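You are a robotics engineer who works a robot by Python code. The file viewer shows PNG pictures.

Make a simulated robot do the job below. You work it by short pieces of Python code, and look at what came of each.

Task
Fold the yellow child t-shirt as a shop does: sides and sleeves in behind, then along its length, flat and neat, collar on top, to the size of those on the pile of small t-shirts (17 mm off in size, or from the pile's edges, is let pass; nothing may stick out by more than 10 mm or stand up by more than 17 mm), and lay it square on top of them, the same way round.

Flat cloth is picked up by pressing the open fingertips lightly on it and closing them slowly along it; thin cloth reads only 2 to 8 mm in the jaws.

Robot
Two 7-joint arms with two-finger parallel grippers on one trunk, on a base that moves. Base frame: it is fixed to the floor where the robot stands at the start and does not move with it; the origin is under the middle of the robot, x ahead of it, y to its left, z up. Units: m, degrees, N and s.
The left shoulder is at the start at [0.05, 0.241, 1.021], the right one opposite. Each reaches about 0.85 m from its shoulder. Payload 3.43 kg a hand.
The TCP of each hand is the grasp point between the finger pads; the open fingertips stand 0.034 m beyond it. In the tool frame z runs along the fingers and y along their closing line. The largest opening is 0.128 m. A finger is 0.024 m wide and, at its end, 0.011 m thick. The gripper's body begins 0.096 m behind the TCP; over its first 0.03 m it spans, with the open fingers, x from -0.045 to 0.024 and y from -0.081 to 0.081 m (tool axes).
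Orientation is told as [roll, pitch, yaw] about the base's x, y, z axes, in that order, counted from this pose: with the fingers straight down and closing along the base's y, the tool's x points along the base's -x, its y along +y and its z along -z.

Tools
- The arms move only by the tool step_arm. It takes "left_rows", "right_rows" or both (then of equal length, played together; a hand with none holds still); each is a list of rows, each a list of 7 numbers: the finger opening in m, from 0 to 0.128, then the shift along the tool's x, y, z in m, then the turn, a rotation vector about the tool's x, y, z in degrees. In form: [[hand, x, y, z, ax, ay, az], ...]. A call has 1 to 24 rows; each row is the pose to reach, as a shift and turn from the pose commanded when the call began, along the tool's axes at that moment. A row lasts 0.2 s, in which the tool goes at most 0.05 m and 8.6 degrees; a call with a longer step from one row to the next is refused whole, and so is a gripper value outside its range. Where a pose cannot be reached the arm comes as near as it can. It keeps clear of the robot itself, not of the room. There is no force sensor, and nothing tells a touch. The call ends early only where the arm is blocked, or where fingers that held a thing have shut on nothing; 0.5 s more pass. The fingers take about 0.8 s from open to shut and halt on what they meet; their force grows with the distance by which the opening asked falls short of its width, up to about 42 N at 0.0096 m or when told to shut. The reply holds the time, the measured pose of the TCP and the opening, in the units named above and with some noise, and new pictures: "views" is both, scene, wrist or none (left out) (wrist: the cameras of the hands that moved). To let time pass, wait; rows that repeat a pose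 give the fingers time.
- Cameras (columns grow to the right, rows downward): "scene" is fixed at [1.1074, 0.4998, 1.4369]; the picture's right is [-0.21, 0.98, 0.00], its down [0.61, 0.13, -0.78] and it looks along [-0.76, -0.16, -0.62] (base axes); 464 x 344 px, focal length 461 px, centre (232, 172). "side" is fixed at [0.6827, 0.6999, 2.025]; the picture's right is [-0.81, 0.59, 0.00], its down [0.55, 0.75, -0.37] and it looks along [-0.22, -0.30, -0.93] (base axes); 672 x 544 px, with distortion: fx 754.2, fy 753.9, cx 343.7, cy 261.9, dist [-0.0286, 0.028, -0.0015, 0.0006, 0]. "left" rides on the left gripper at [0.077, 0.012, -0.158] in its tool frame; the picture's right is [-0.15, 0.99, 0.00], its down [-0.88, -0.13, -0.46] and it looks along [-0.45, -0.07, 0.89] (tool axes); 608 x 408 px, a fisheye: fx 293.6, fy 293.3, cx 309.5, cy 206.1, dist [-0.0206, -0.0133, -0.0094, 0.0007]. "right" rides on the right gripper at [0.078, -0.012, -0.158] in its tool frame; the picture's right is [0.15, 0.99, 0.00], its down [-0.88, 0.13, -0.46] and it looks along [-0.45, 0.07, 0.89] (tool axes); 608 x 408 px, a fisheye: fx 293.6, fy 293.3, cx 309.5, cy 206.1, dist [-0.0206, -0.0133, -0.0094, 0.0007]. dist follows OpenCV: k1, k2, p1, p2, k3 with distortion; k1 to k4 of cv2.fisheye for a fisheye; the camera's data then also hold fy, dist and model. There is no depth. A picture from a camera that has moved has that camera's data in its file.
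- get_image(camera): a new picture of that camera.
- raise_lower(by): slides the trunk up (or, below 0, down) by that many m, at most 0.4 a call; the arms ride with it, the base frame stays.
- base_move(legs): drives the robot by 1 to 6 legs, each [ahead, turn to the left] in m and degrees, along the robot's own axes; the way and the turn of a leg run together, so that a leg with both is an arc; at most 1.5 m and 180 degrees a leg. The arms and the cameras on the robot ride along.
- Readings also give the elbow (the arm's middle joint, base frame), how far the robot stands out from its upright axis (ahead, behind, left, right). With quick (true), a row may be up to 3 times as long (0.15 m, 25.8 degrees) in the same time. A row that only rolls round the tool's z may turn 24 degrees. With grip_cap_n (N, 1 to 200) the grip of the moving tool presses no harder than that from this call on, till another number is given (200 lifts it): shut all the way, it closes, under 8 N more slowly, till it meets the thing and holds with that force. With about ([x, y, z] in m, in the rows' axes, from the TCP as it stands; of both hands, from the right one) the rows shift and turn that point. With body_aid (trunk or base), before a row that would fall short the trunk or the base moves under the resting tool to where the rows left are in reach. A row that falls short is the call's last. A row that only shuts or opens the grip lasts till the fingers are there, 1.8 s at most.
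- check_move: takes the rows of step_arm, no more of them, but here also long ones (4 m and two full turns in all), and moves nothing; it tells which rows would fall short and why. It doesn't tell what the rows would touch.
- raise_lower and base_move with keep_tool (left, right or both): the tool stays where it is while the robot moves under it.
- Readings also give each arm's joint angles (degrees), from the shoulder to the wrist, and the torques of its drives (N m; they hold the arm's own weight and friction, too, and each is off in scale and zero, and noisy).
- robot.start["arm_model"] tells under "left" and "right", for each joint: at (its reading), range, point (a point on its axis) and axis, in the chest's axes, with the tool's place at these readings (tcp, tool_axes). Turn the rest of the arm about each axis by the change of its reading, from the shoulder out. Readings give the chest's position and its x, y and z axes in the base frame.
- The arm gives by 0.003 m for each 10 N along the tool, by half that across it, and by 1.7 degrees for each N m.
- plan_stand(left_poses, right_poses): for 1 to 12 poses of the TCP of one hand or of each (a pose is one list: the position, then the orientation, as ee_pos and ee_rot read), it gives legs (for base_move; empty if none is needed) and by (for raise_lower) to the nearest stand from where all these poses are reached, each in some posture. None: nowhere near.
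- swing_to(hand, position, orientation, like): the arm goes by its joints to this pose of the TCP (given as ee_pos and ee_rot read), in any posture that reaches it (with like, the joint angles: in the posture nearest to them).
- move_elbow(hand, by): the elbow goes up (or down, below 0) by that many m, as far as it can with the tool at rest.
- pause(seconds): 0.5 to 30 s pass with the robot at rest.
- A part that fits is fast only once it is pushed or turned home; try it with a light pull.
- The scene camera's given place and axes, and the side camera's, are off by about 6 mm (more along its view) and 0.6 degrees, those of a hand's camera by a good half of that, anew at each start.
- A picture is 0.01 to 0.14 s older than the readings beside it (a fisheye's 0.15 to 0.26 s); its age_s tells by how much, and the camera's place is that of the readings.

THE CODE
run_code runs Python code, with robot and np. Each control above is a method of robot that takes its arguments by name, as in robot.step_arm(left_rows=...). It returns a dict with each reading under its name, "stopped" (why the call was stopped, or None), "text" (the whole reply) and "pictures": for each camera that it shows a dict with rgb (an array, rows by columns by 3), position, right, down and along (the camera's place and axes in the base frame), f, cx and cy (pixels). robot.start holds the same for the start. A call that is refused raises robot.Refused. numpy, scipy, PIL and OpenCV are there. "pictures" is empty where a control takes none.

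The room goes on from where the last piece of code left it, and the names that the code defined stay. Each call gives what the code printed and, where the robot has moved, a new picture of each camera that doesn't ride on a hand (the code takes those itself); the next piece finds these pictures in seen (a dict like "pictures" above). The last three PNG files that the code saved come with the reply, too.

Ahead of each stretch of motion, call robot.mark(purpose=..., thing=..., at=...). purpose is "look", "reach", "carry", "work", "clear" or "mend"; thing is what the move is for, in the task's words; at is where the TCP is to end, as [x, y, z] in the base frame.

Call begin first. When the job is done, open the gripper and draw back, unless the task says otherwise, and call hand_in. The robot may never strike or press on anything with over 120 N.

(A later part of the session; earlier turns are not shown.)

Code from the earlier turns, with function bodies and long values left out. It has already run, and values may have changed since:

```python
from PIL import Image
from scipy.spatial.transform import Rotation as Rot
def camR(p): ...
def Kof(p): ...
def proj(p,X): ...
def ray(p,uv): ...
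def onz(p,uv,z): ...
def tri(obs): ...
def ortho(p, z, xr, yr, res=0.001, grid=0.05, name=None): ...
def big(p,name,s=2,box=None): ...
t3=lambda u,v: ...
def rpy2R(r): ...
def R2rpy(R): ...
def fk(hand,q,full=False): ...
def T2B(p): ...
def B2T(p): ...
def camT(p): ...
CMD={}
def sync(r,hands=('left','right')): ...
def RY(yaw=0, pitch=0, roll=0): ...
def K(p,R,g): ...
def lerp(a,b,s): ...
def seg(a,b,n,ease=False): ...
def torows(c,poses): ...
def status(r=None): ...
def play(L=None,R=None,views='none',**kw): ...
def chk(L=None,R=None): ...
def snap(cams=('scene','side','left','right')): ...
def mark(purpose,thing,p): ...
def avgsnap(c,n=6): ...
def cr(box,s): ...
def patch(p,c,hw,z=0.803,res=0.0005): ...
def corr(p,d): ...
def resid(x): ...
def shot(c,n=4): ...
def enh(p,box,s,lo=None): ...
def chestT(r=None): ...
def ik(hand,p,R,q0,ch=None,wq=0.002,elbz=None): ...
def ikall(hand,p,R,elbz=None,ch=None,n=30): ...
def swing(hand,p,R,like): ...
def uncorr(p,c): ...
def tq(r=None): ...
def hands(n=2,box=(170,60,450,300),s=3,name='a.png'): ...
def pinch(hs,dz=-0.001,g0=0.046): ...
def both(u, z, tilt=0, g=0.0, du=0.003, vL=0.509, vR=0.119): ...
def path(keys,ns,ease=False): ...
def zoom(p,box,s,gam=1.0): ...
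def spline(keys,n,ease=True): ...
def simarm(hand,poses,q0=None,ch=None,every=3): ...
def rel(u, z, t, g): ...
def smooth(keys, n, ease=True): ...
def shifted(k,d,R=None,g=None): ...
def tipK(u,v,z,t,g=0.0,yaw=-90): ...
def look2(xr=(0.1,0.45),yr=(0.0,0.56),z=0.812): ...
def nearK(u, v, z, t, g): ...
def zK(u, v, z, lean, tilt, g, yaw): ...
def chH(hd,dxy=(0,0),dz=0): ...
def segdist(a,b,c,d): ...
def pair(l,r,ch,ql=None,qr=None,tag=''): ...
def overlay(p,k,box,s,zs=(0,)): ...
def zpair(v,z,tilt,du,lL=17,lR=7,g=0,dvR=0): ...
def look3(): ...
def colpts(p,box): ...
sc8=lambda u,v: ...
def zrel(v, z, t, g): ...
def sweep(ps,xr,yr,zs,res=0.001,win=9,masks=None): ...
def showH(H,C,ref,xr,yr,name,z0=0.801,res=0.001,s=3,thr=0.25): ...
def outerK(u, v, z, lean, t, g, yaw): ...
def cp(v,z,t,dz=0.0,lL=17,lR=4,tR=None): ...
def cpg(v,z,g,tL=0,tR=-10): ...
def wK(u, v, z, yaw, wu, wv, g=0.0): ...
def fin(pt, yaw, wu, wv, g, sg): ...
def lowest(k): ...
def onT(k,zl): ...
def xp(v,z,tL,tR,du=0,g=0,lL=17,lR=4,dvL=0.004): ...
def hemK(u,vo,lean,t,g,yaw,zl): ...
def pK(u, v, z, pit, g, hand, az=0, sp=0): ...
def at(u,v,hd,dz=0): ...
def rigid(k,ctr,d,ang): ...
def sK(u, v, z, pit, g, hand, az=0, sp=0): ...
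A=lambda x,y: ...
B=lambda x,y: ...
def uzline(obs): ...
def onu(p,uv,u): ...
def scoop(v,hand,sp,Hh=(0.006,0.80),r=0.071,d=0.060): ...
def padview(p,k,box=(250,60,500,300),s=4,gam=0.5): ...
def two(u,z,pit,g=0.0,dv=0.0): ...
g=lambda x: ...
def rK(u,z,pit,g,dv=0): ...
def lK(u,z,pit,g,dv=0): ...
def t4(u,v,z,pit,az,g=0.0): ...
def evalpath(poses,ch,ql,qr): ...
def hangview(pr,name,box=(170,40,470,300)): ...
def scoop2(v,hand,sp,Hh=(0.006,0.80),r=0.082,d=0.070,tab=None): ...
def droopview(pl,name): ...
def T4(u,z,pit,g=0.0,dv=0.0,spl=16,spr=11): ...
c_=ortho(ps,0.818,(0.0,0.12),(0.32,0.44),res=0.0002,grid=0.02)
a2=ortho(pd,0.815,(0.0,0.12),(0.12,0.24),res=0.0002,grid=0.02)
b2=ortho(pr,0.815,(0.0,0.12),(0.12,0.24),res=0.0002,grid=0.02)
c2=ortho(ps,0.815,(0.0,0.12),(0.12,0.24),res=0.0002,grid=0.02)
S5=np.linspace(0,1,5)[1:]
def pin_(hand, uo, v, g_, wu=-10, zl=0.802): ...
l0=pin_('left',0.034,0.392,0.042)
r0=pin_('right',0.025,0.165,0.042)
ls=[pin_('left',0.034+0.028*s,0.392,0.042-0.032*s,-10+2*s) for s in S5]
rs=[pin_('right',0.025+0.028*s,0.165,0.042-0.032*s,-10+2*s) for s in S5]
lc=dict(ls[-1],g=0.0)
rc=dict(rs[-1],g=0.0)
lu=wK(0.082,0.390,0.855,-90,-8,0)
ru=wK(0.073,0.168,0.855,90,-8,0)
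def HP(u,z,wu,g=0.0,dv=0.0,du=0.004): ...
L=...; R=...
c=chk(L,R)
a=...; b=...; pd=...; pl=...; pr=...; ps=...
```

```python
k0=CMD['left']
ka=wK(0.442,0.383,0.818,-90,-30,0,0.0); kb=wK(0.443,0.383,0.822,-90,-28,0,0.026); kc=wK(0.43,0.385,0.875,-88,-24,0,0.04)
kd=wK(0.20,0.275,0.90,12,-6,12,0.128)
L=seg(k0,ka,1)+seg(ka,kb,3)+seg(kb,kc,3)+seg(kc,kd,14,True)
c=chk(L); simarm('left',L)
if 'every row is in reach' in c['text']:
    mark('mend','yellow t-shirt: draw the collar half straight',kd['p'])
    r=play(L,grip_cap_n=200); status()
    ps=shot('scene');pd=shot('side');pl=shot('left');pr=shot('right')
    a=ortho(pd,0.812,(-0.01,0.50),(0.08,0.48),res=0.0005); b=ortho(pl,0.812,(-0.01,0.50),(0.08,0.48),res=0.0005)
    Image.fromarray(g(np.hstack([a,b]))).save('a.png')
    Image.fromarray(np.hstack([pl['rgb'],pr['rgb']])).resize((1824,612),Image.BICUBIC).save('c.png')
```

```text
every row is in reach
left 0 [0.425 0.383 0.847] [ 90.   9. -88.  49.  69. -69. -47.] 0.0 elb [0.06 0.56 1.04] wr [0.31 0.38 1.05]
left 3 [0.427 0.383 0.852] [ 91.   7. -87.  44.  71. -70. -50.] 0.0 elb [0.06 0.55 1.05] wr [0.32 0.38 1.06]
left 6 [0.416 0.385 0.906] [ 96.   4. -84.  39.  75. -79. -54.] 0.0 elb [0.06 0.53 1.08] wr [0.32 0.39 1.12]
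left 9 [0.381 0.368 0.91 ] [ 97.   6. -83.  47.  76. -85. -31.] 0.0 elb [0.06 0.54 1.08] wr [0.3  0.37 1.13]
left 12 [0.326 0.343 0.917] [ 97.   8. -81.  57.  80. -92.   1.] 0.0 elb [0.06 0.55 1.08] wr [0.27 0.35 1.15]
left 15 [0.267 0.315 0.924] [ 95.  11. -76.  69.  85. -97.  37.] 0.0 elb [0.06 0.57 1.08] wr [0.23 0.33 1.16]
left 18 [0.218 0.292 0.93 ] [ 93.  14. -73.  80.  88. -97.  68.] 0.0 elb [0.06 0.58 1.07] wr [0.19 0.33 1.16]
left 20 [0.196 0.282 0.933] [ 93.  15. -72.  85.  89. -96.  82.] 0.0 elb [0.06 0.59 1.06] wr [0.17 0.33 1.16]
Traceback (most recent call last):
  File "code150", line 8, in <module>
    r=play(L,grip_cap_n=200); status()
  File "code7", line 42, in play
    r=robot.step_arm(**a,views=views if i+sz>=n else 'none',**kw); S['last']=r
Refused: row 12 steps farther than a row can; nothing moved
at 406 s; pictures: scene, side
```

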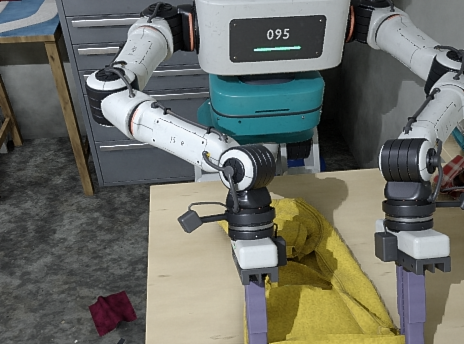

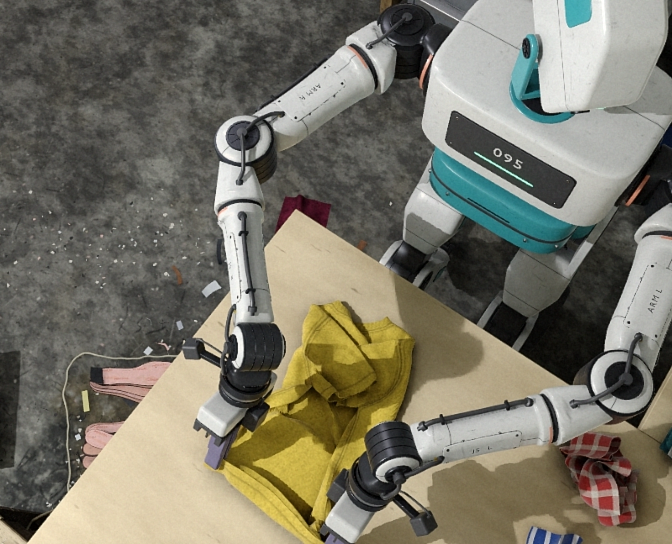

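```python
def nrows(a,b,ease=False,v=0.04,w=7.5):
    d=np.linalg.norm(a['p']-b['p']); an=np.degrees(Rot.from_matrix(a['R'].T@b['R']).magnitude())
    return max(1,int(np.ceil(max(d/v,an/w)*(1.29 if ease else 1)*0.95)))
def go(a,b,ease=False,**kw): return seg(a,b,nrows(a,b,ease,**kw),ease)
kd=wK(0.15,0.26,0.89,12,-16,0,0.128)
L=seg(k0,ka,1)+seg(ka,kb,3)+seg(kb,kc,3)+go(kc,kd,True)
c=chk(L)
if 'every row is in reach' in c['text']:
    mark('mend','yellow t-shirt: draw the collar half straight',kd['p'])
    r=play(L,grip_cap_n=200); status()
    ps=shot('scene');pd=shot('side');pl=shot('left');pr=shot('right')
    a=ortho(pd,0.812,(-0.01,0.50),(0.08,0.48),res=0.0005); b=ortho(pl,0.812,(-0.01,0.50),(0.08,0.48),res=0.0005)
    Image.fromarray(g(np.hstack([a,b]))).save('a.png')
    Image.fromarray(np.hstack([pl['rgb'],pr['rgb']])).resize((1824,612),Image.BICUBIC).save('c.png')
```

```text
every row is in reach
left T [0.14   0.2602 0.9226] err [-0.6  0.2 -0.1] rpy [ -3.5 -15.9  12.4] w 0.1277 q [97.9, 8.0, -78.8, 98.1, 83.1, -100.9, 100.0] elb [0.0601 0.555  1.089 ]
right T [0.4153 0.1612 0.8545] err [-0.2  0.2 -0. ] rpy [-33.  -0.  90.] w 0.0033 q [91.4, 19.3, -90.6, 63.3, 66.8, -67.6, -40.7] elb [ 0.059  -0.0347  1.049 ]
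t 411.7 base T [-0.2921  0.2852] 0.6 chest z 1.0421 out [0.74, 0.28, 0.32, 0.39] stopped None
at 412 s; pictures: scene, side, a.png, c.png
```

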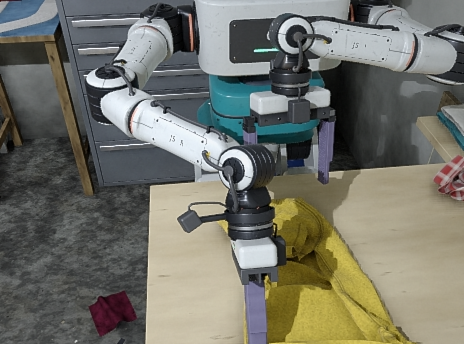

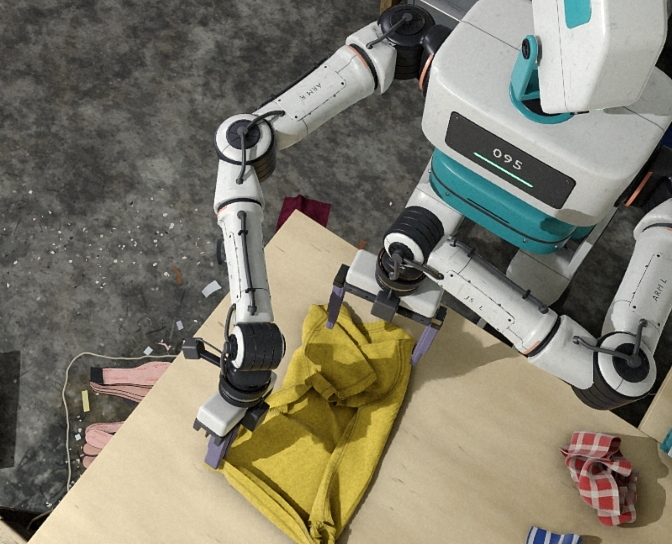

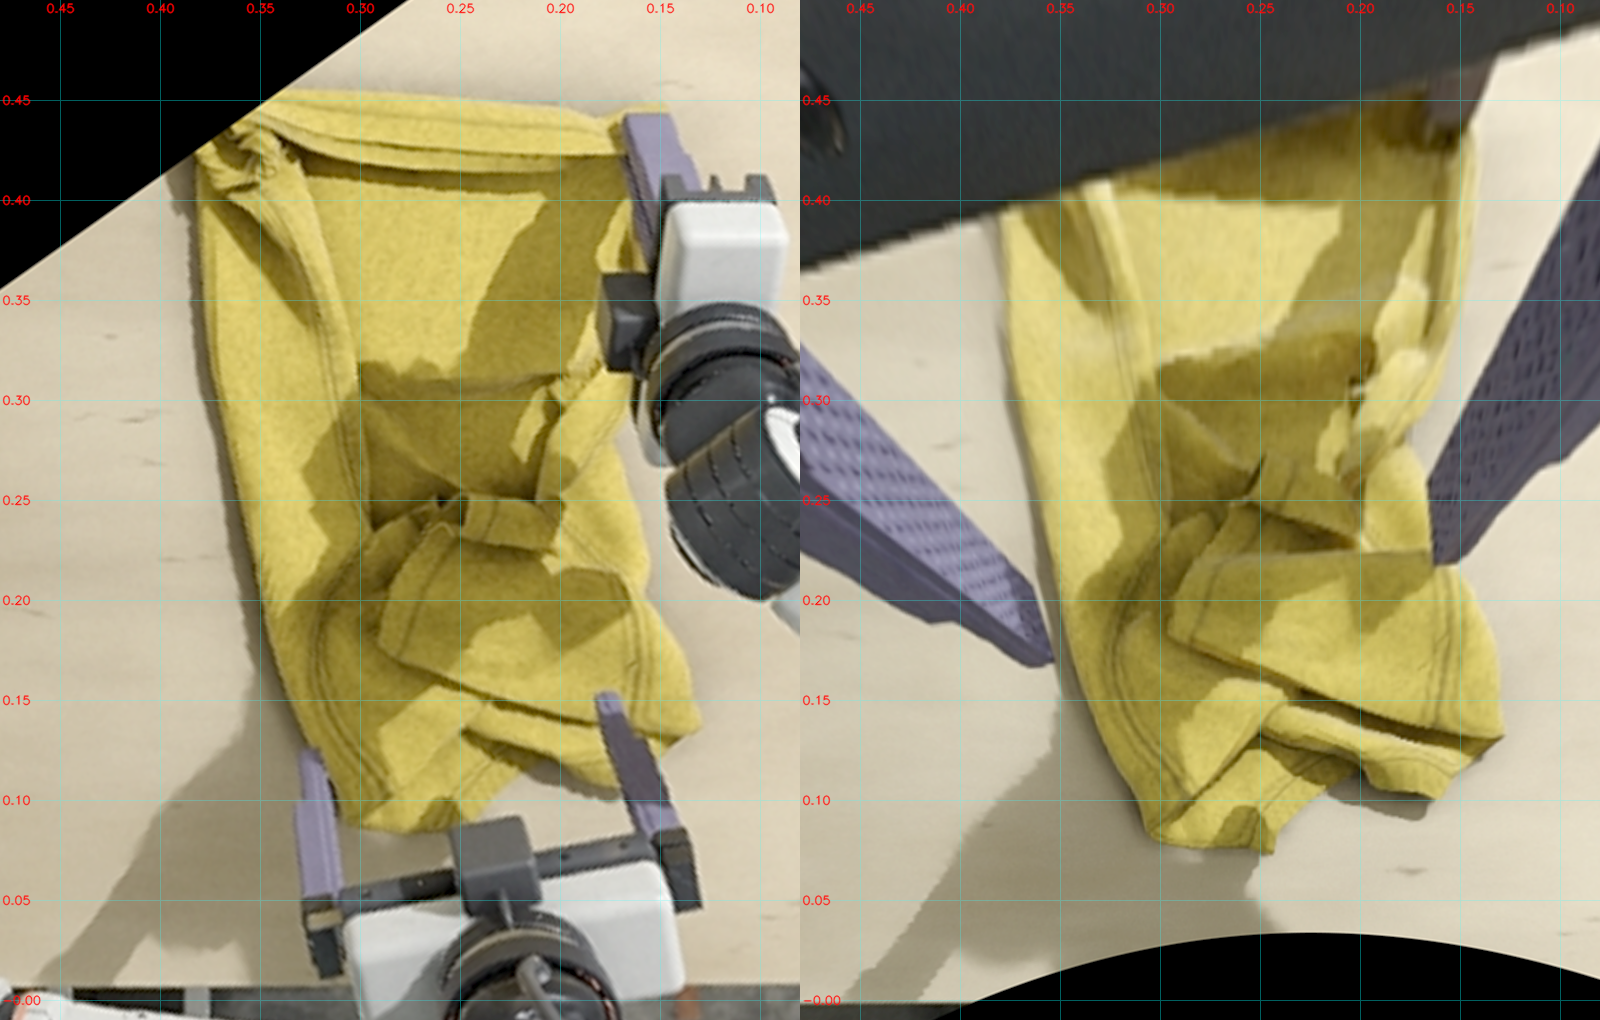

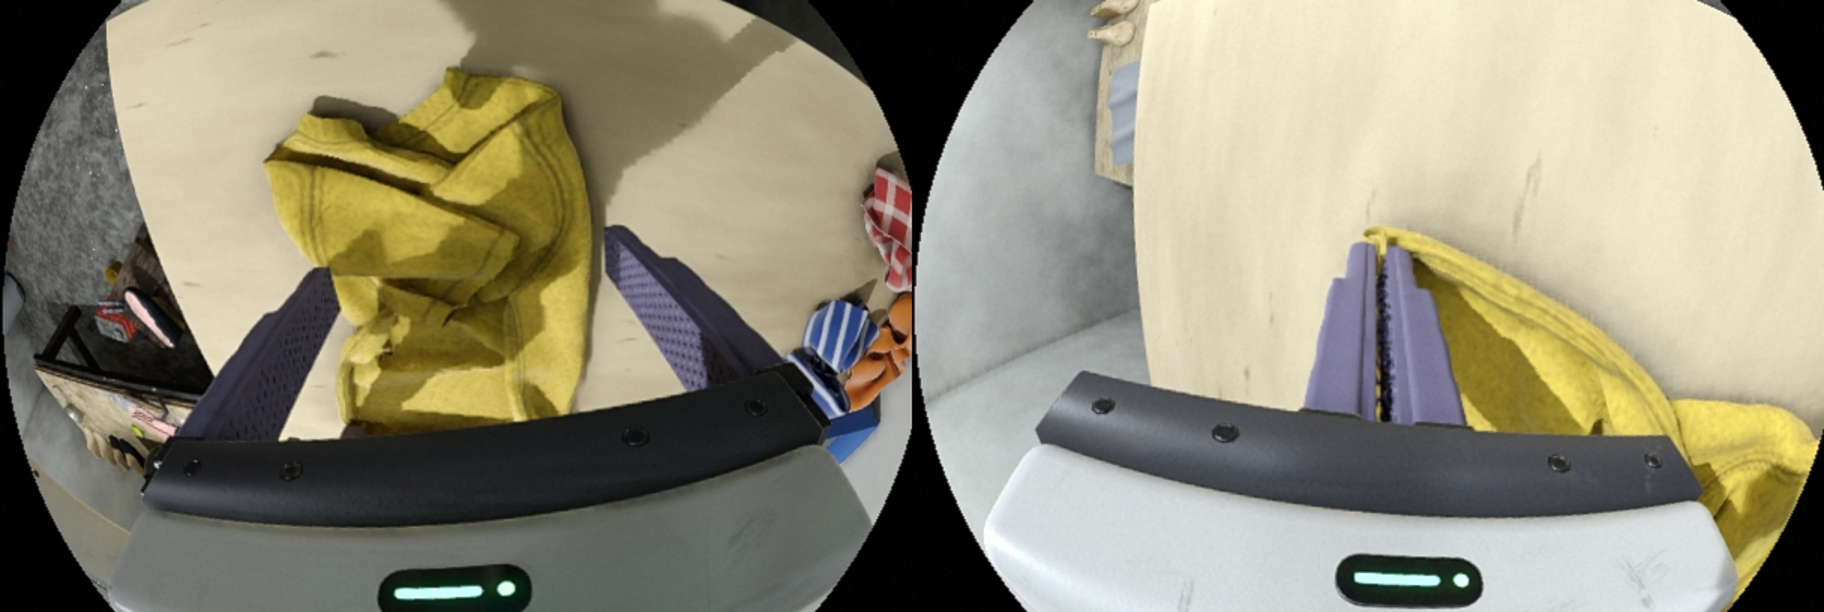

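```python
Image.fromarray(zoom(pl,(160,30,410,295),6,0.8)).save('b.png')
xr=(0.06,0.46); yr=(0.11,0.41)
H,C=sweep([pd,pl,ps],xr,yr,np.arange(0.798,0.875,0.002),win=11); showH(H,C,pd,xr,yr,'a.png',thr=0.2,s=3)
Image.fromarray(zoom(pd,(220,290,430,544),6,0.8)).save('c.png')
```

```text
at 412 s; pictures: b.png, a.png, c.png
```

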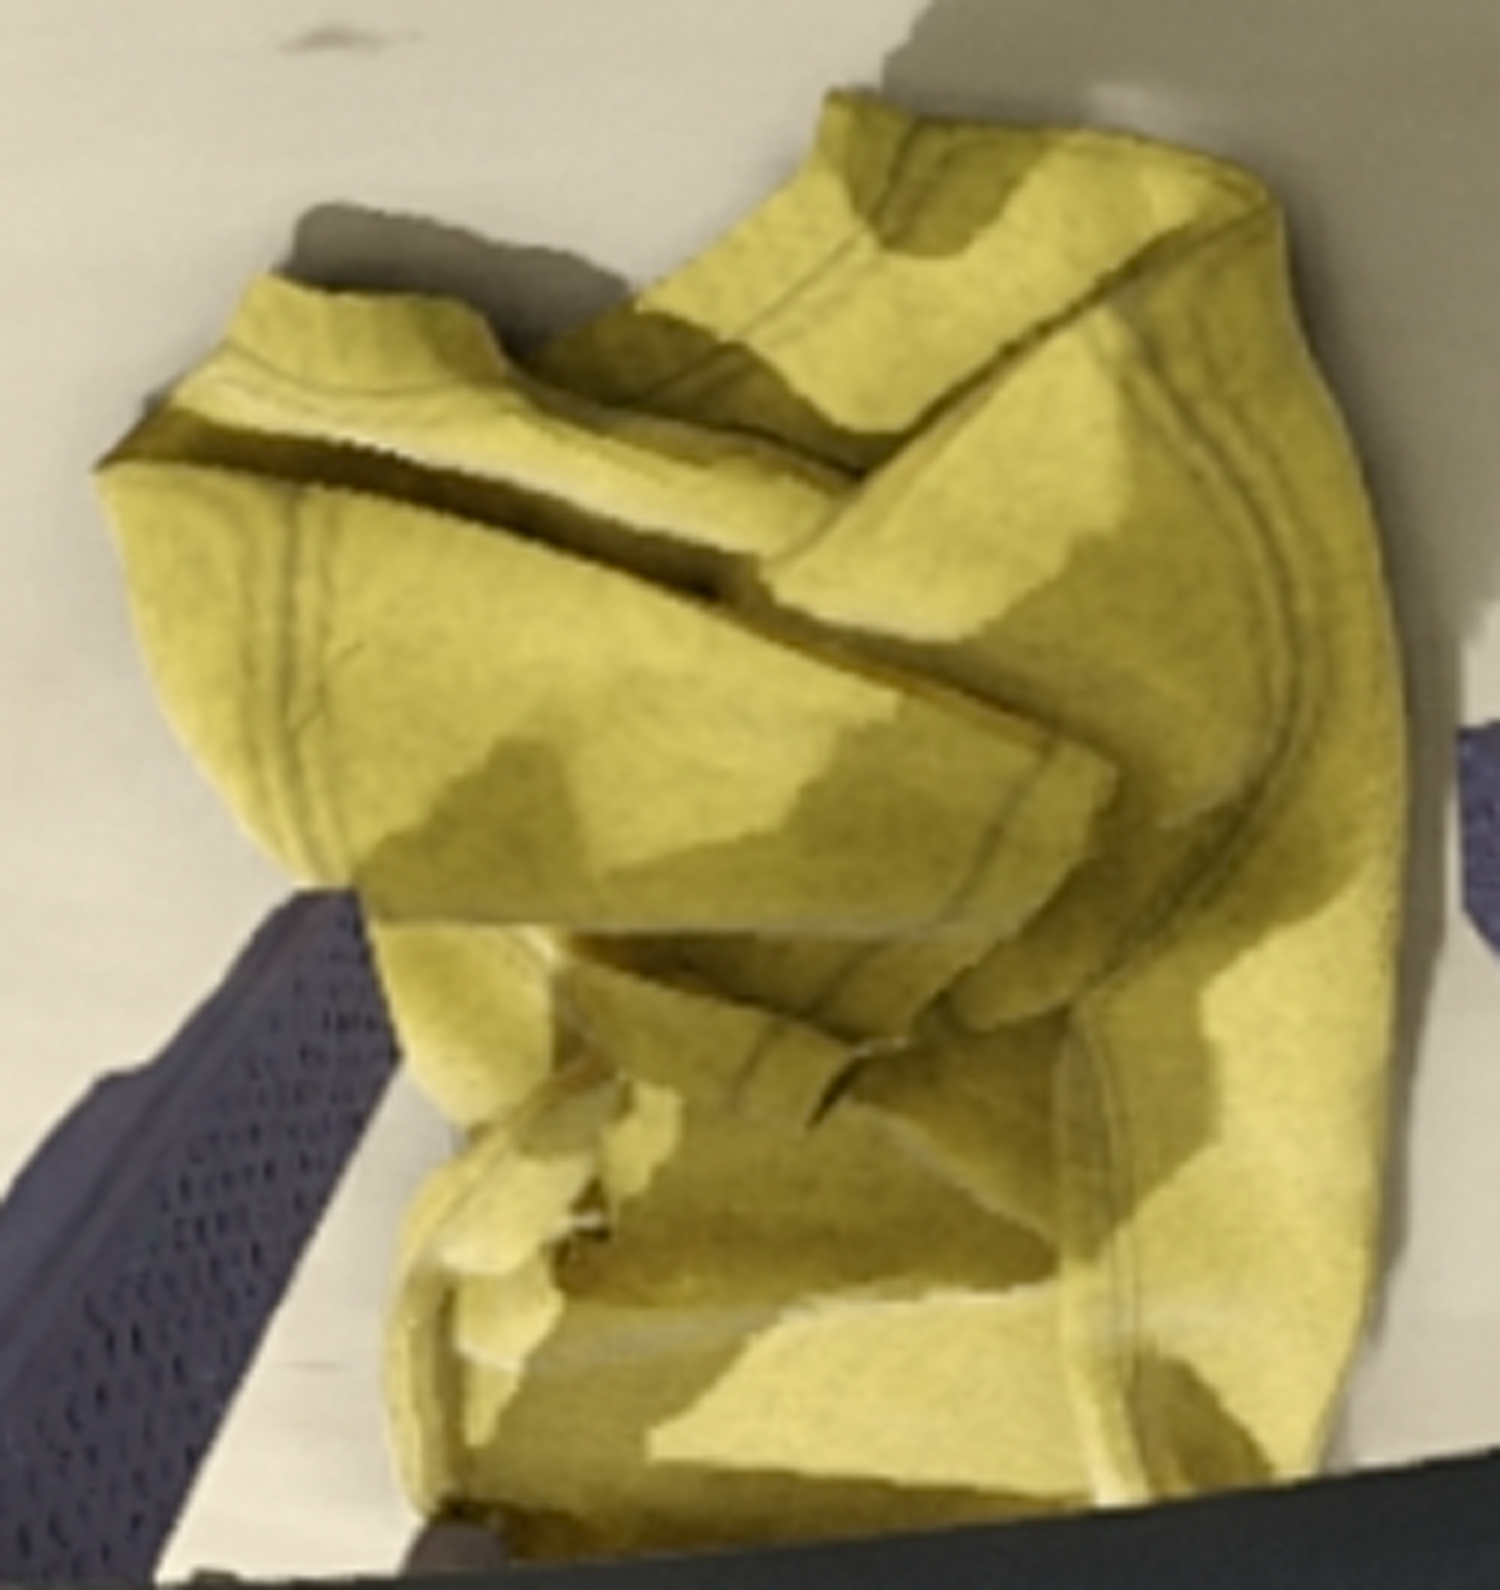

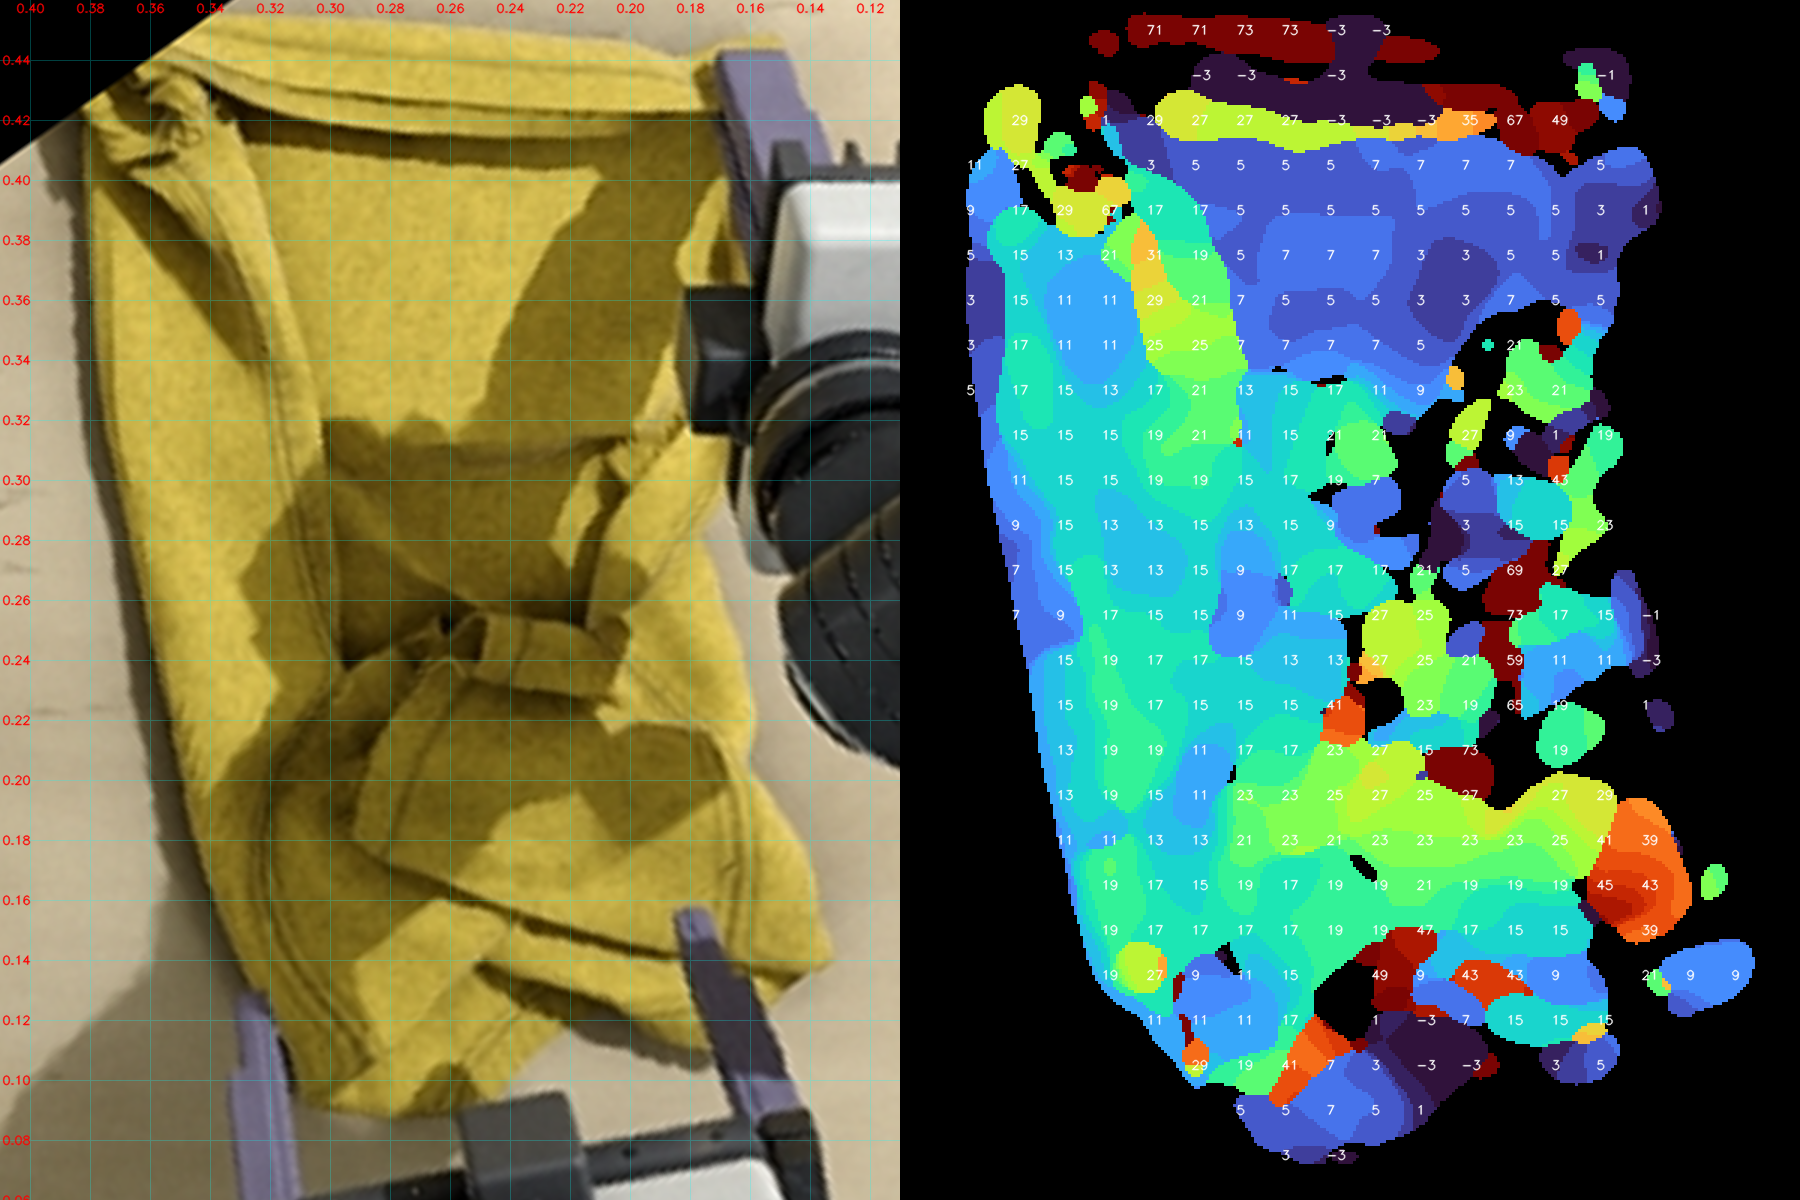

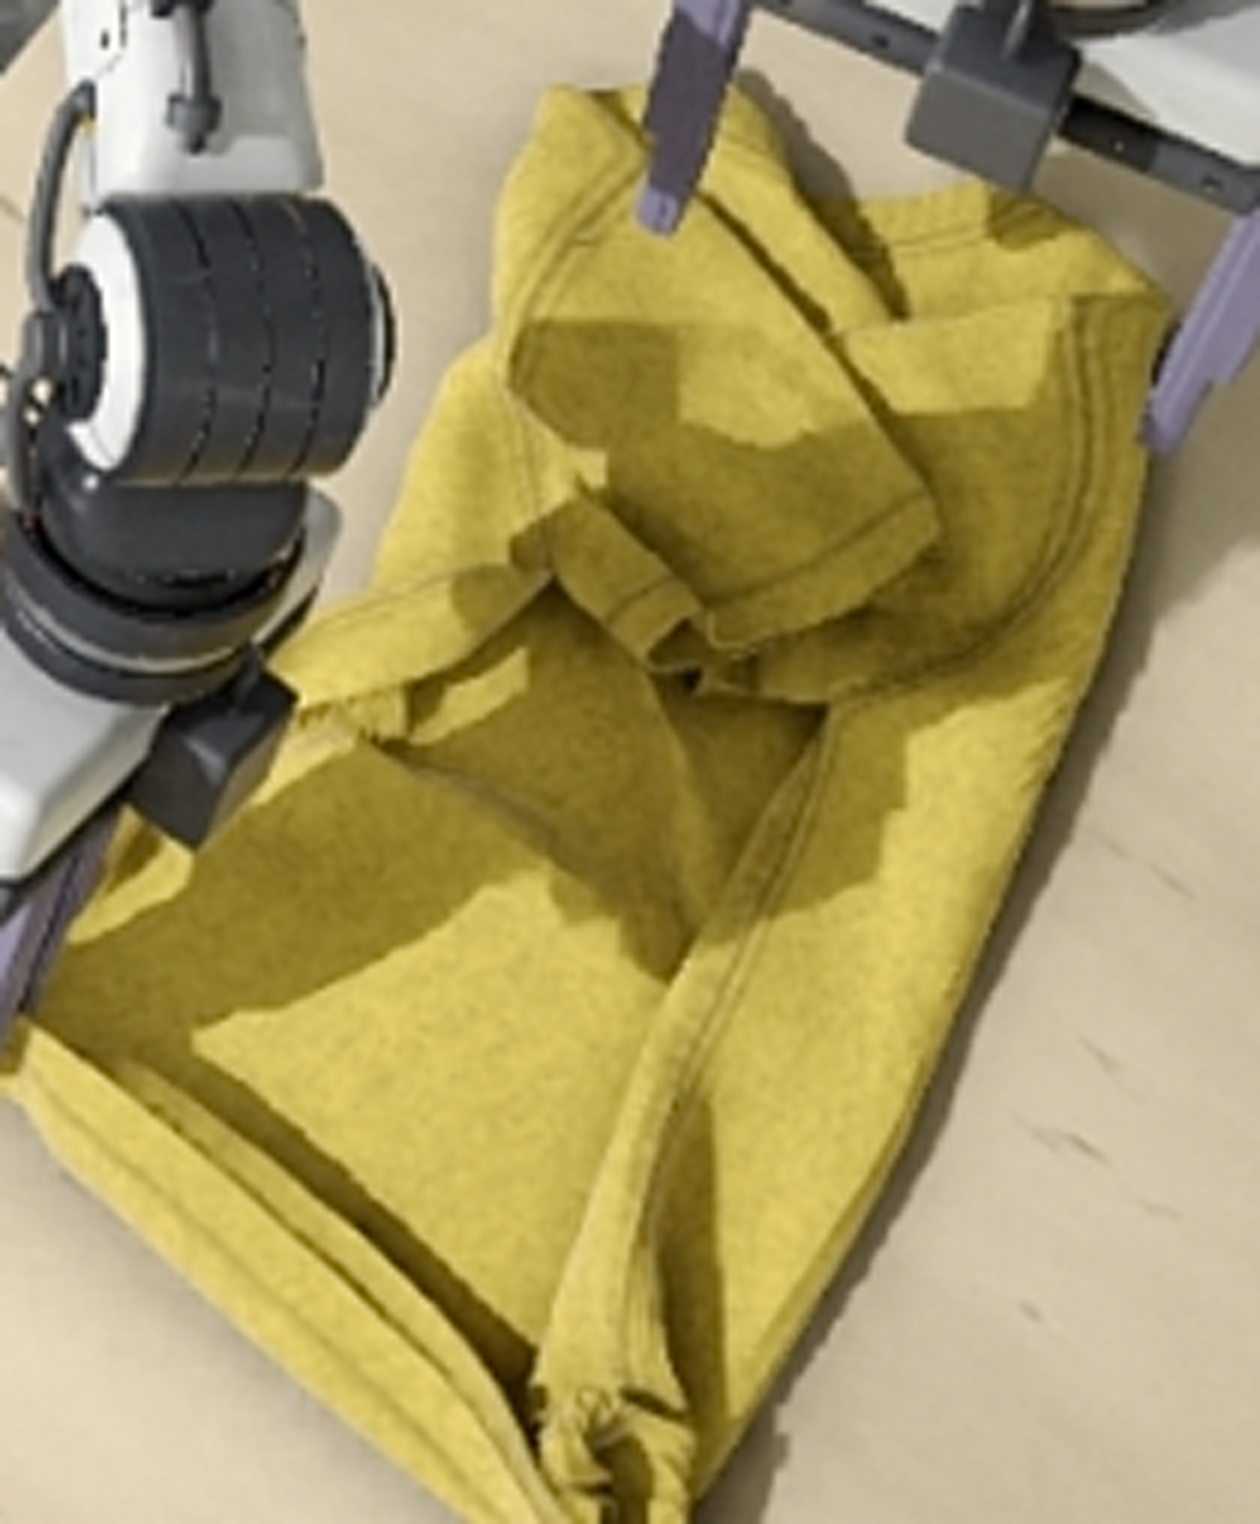

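```python
kp=onT(wK(0.153,0.156,0.81,10,-14,14,0.0),0.8045)
L=go(CMD['left'],shifted(kp,[0,0,0.05]),True)+seg(shifted(kp,[0,0,0.05]),kp,4,True)
kl=rigid(kp,(0.153,0.156),[0.072-0.153,-0.008,0],-6)
kr=wK(0.438,0.085,0.826,88,-24,0,0.0)
L2=seg(kp,kl,10,True); R2=seg(CMD['right'],kr,10,True)
c=chk(L+L2,[CMD['right']]*len(L)+R2)
if 'every row is in reach' in c['text']:
    mark('mend','yellow t-shirt: draw the right side straight',kl['p'])
    r=play(L); status(); r=play(L2,R2); status()
    ps=shot('scene');pd=shot('side');pl=shot('left');pr=shot('right')
    a=ortho(pd,0.812,(-0.01,0.50),(0.02,0.42),res=0.0005); b=ortho(pl,0.812,(-0.01,0.50),(0.02,0.42),res=0.0005)
    Image.fromarray(g(np.hstack([a,b]))).save('a.png')
    Image.fromarray(np.hstack([pl['rgb'],pr['rgb']])).resize((1824,612),Image.BICUBIC).save('c.png')
```

```text
every row is in reach
left T [0.1444 0.1639 0.8419] err [-0.5 -0.3  0. ] rpy [-16.6 -11.1  11.9] w 0.0 q [86.0, 1.3, -82.3, 91.7, 72.5, -83.3, 99.4] elb [0.0644 0.5177 1.025 ]
right T [0.4153 0.1611 0.8544] err [-0.2  0.1 -0.1] rpy [-33.    0.1  90. ] w 0.0033 q [91.3, 19.3, -90.6, 63.3, 66.7, -67.5, -40.6] elb [ 0.059  -0.0347  1.05  ]
t 413.8 base T [-0.2921  0.2852] 0.6 chest z 1.0434 out [0.74, 0.28, 0.3, 0.39] stopped None
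left T [0.0646 0.1573 0.8421] err [-0.1  0.3  0.2] rpy [-16.2 -11.3   5.7] w 0.0 q [85.5, 0.2, -83.1, 104.7, 71.7, -85.9, 107.1] elb [0.0634 0.5117 1.025 ]
right T [0.424  0.0855 0.8568] err [-0.2  0.5 -0.3] rpy [-24.1  -0.9  88. ] w 0.0033 q [91.0, 20.9, -86.2, 49.7, 75.9, -72.8, -57.0] elb [ 0.057  -0.0436  1.053 ]
t 416.2 base T [-0.2921  0.2852] 0.6 chest z 1.0465 out [0.74, 0.28, 0.29, 0.4] stopped None
at 416 s; pictures: scene, side, a.png, c.png
```

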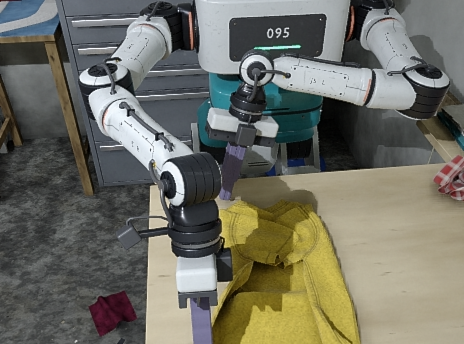

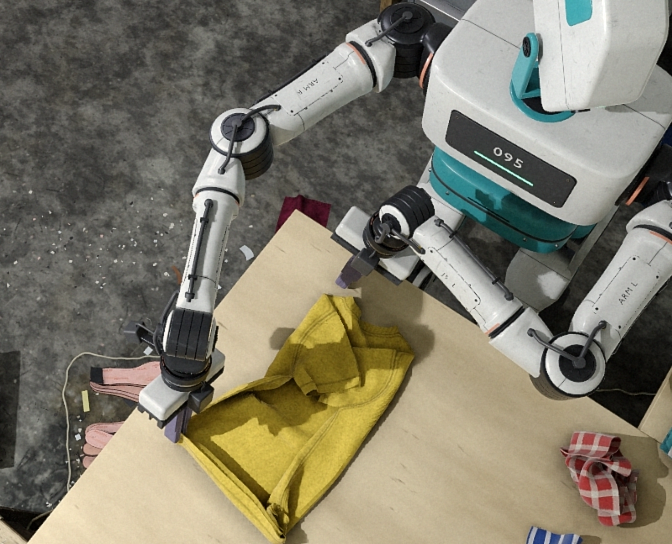

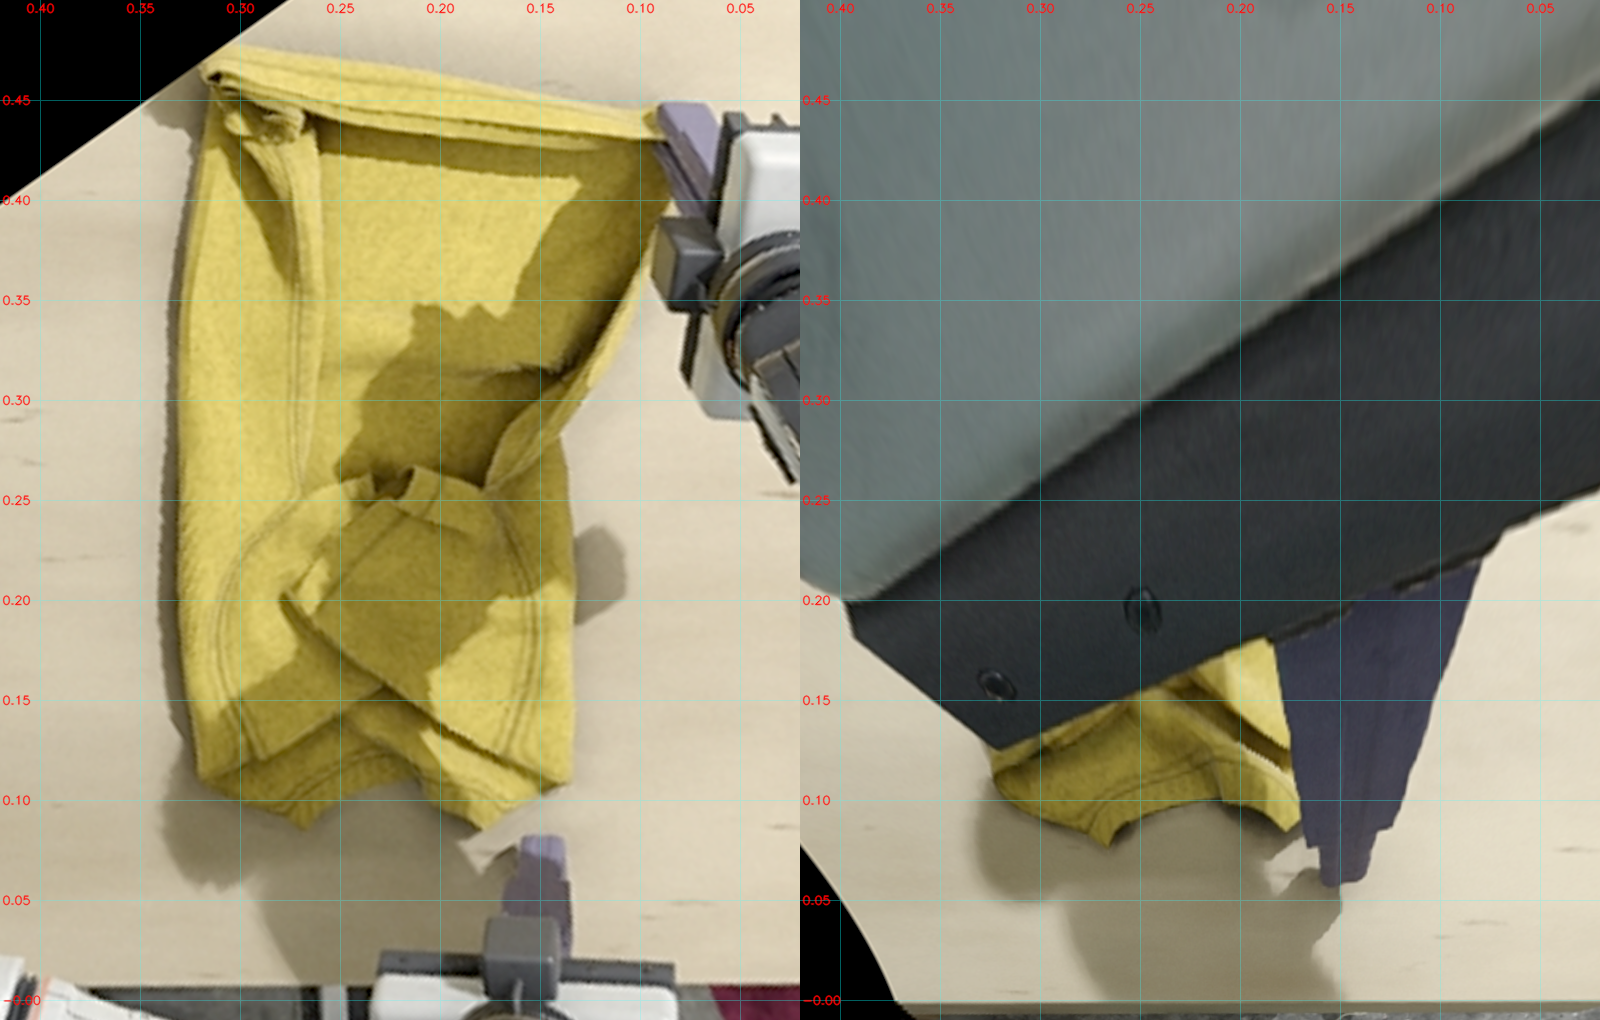

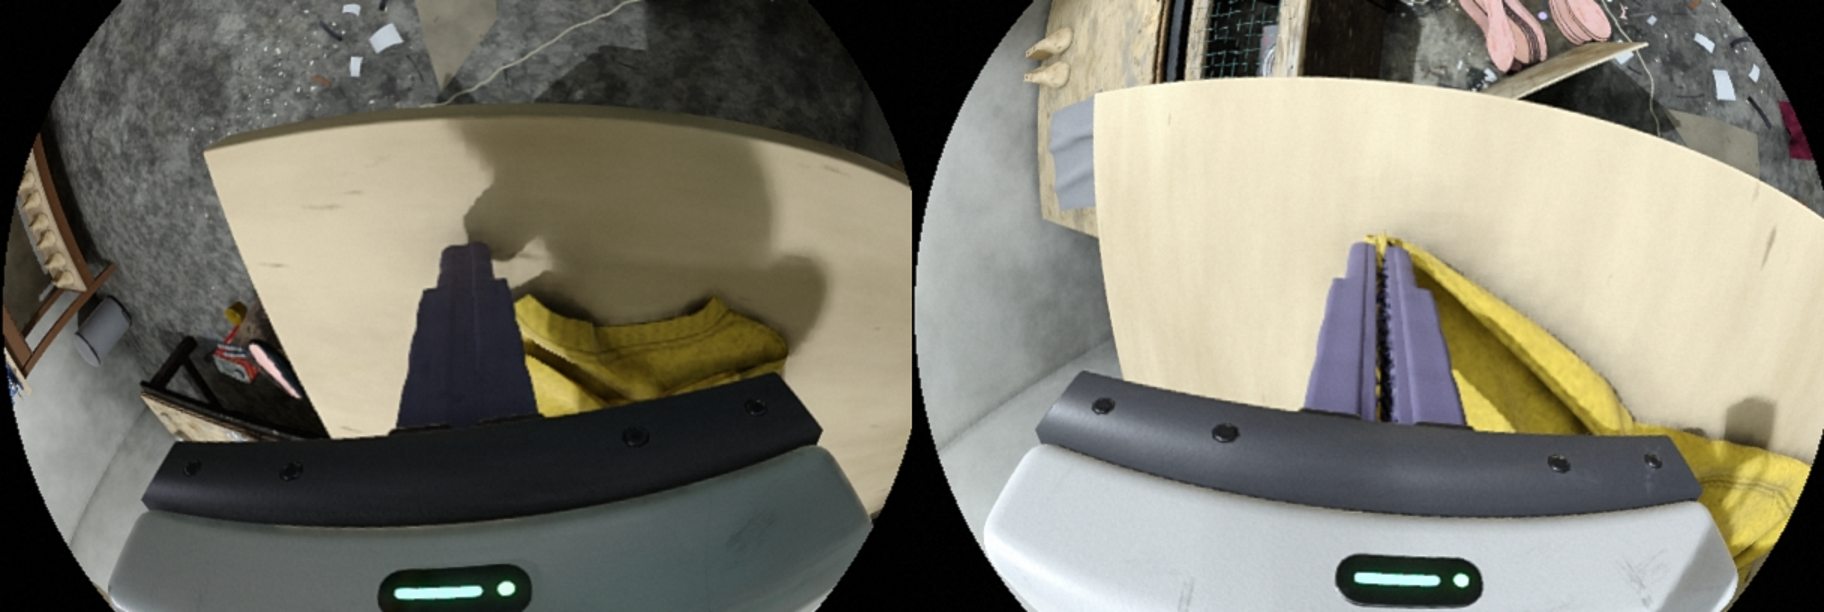

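```python
Image.fromarray(np.hstack([zoom(ps,(180,40,350,190),6,0.8),zoom(pd,(410,130,560,280),6,0.8)])).save('a.png')
xr=(0.06,0.49); yr=(0.06,0.36)
H,C=sweep([pd,ps],xr,yr,np.arange(0.798,0.86,0.002),win=11); showH(H,C,pd,xr,yr,'b.png',thr=0.2,s=3)
```

```text
at 416 s; pictures: a.png, b.png
```

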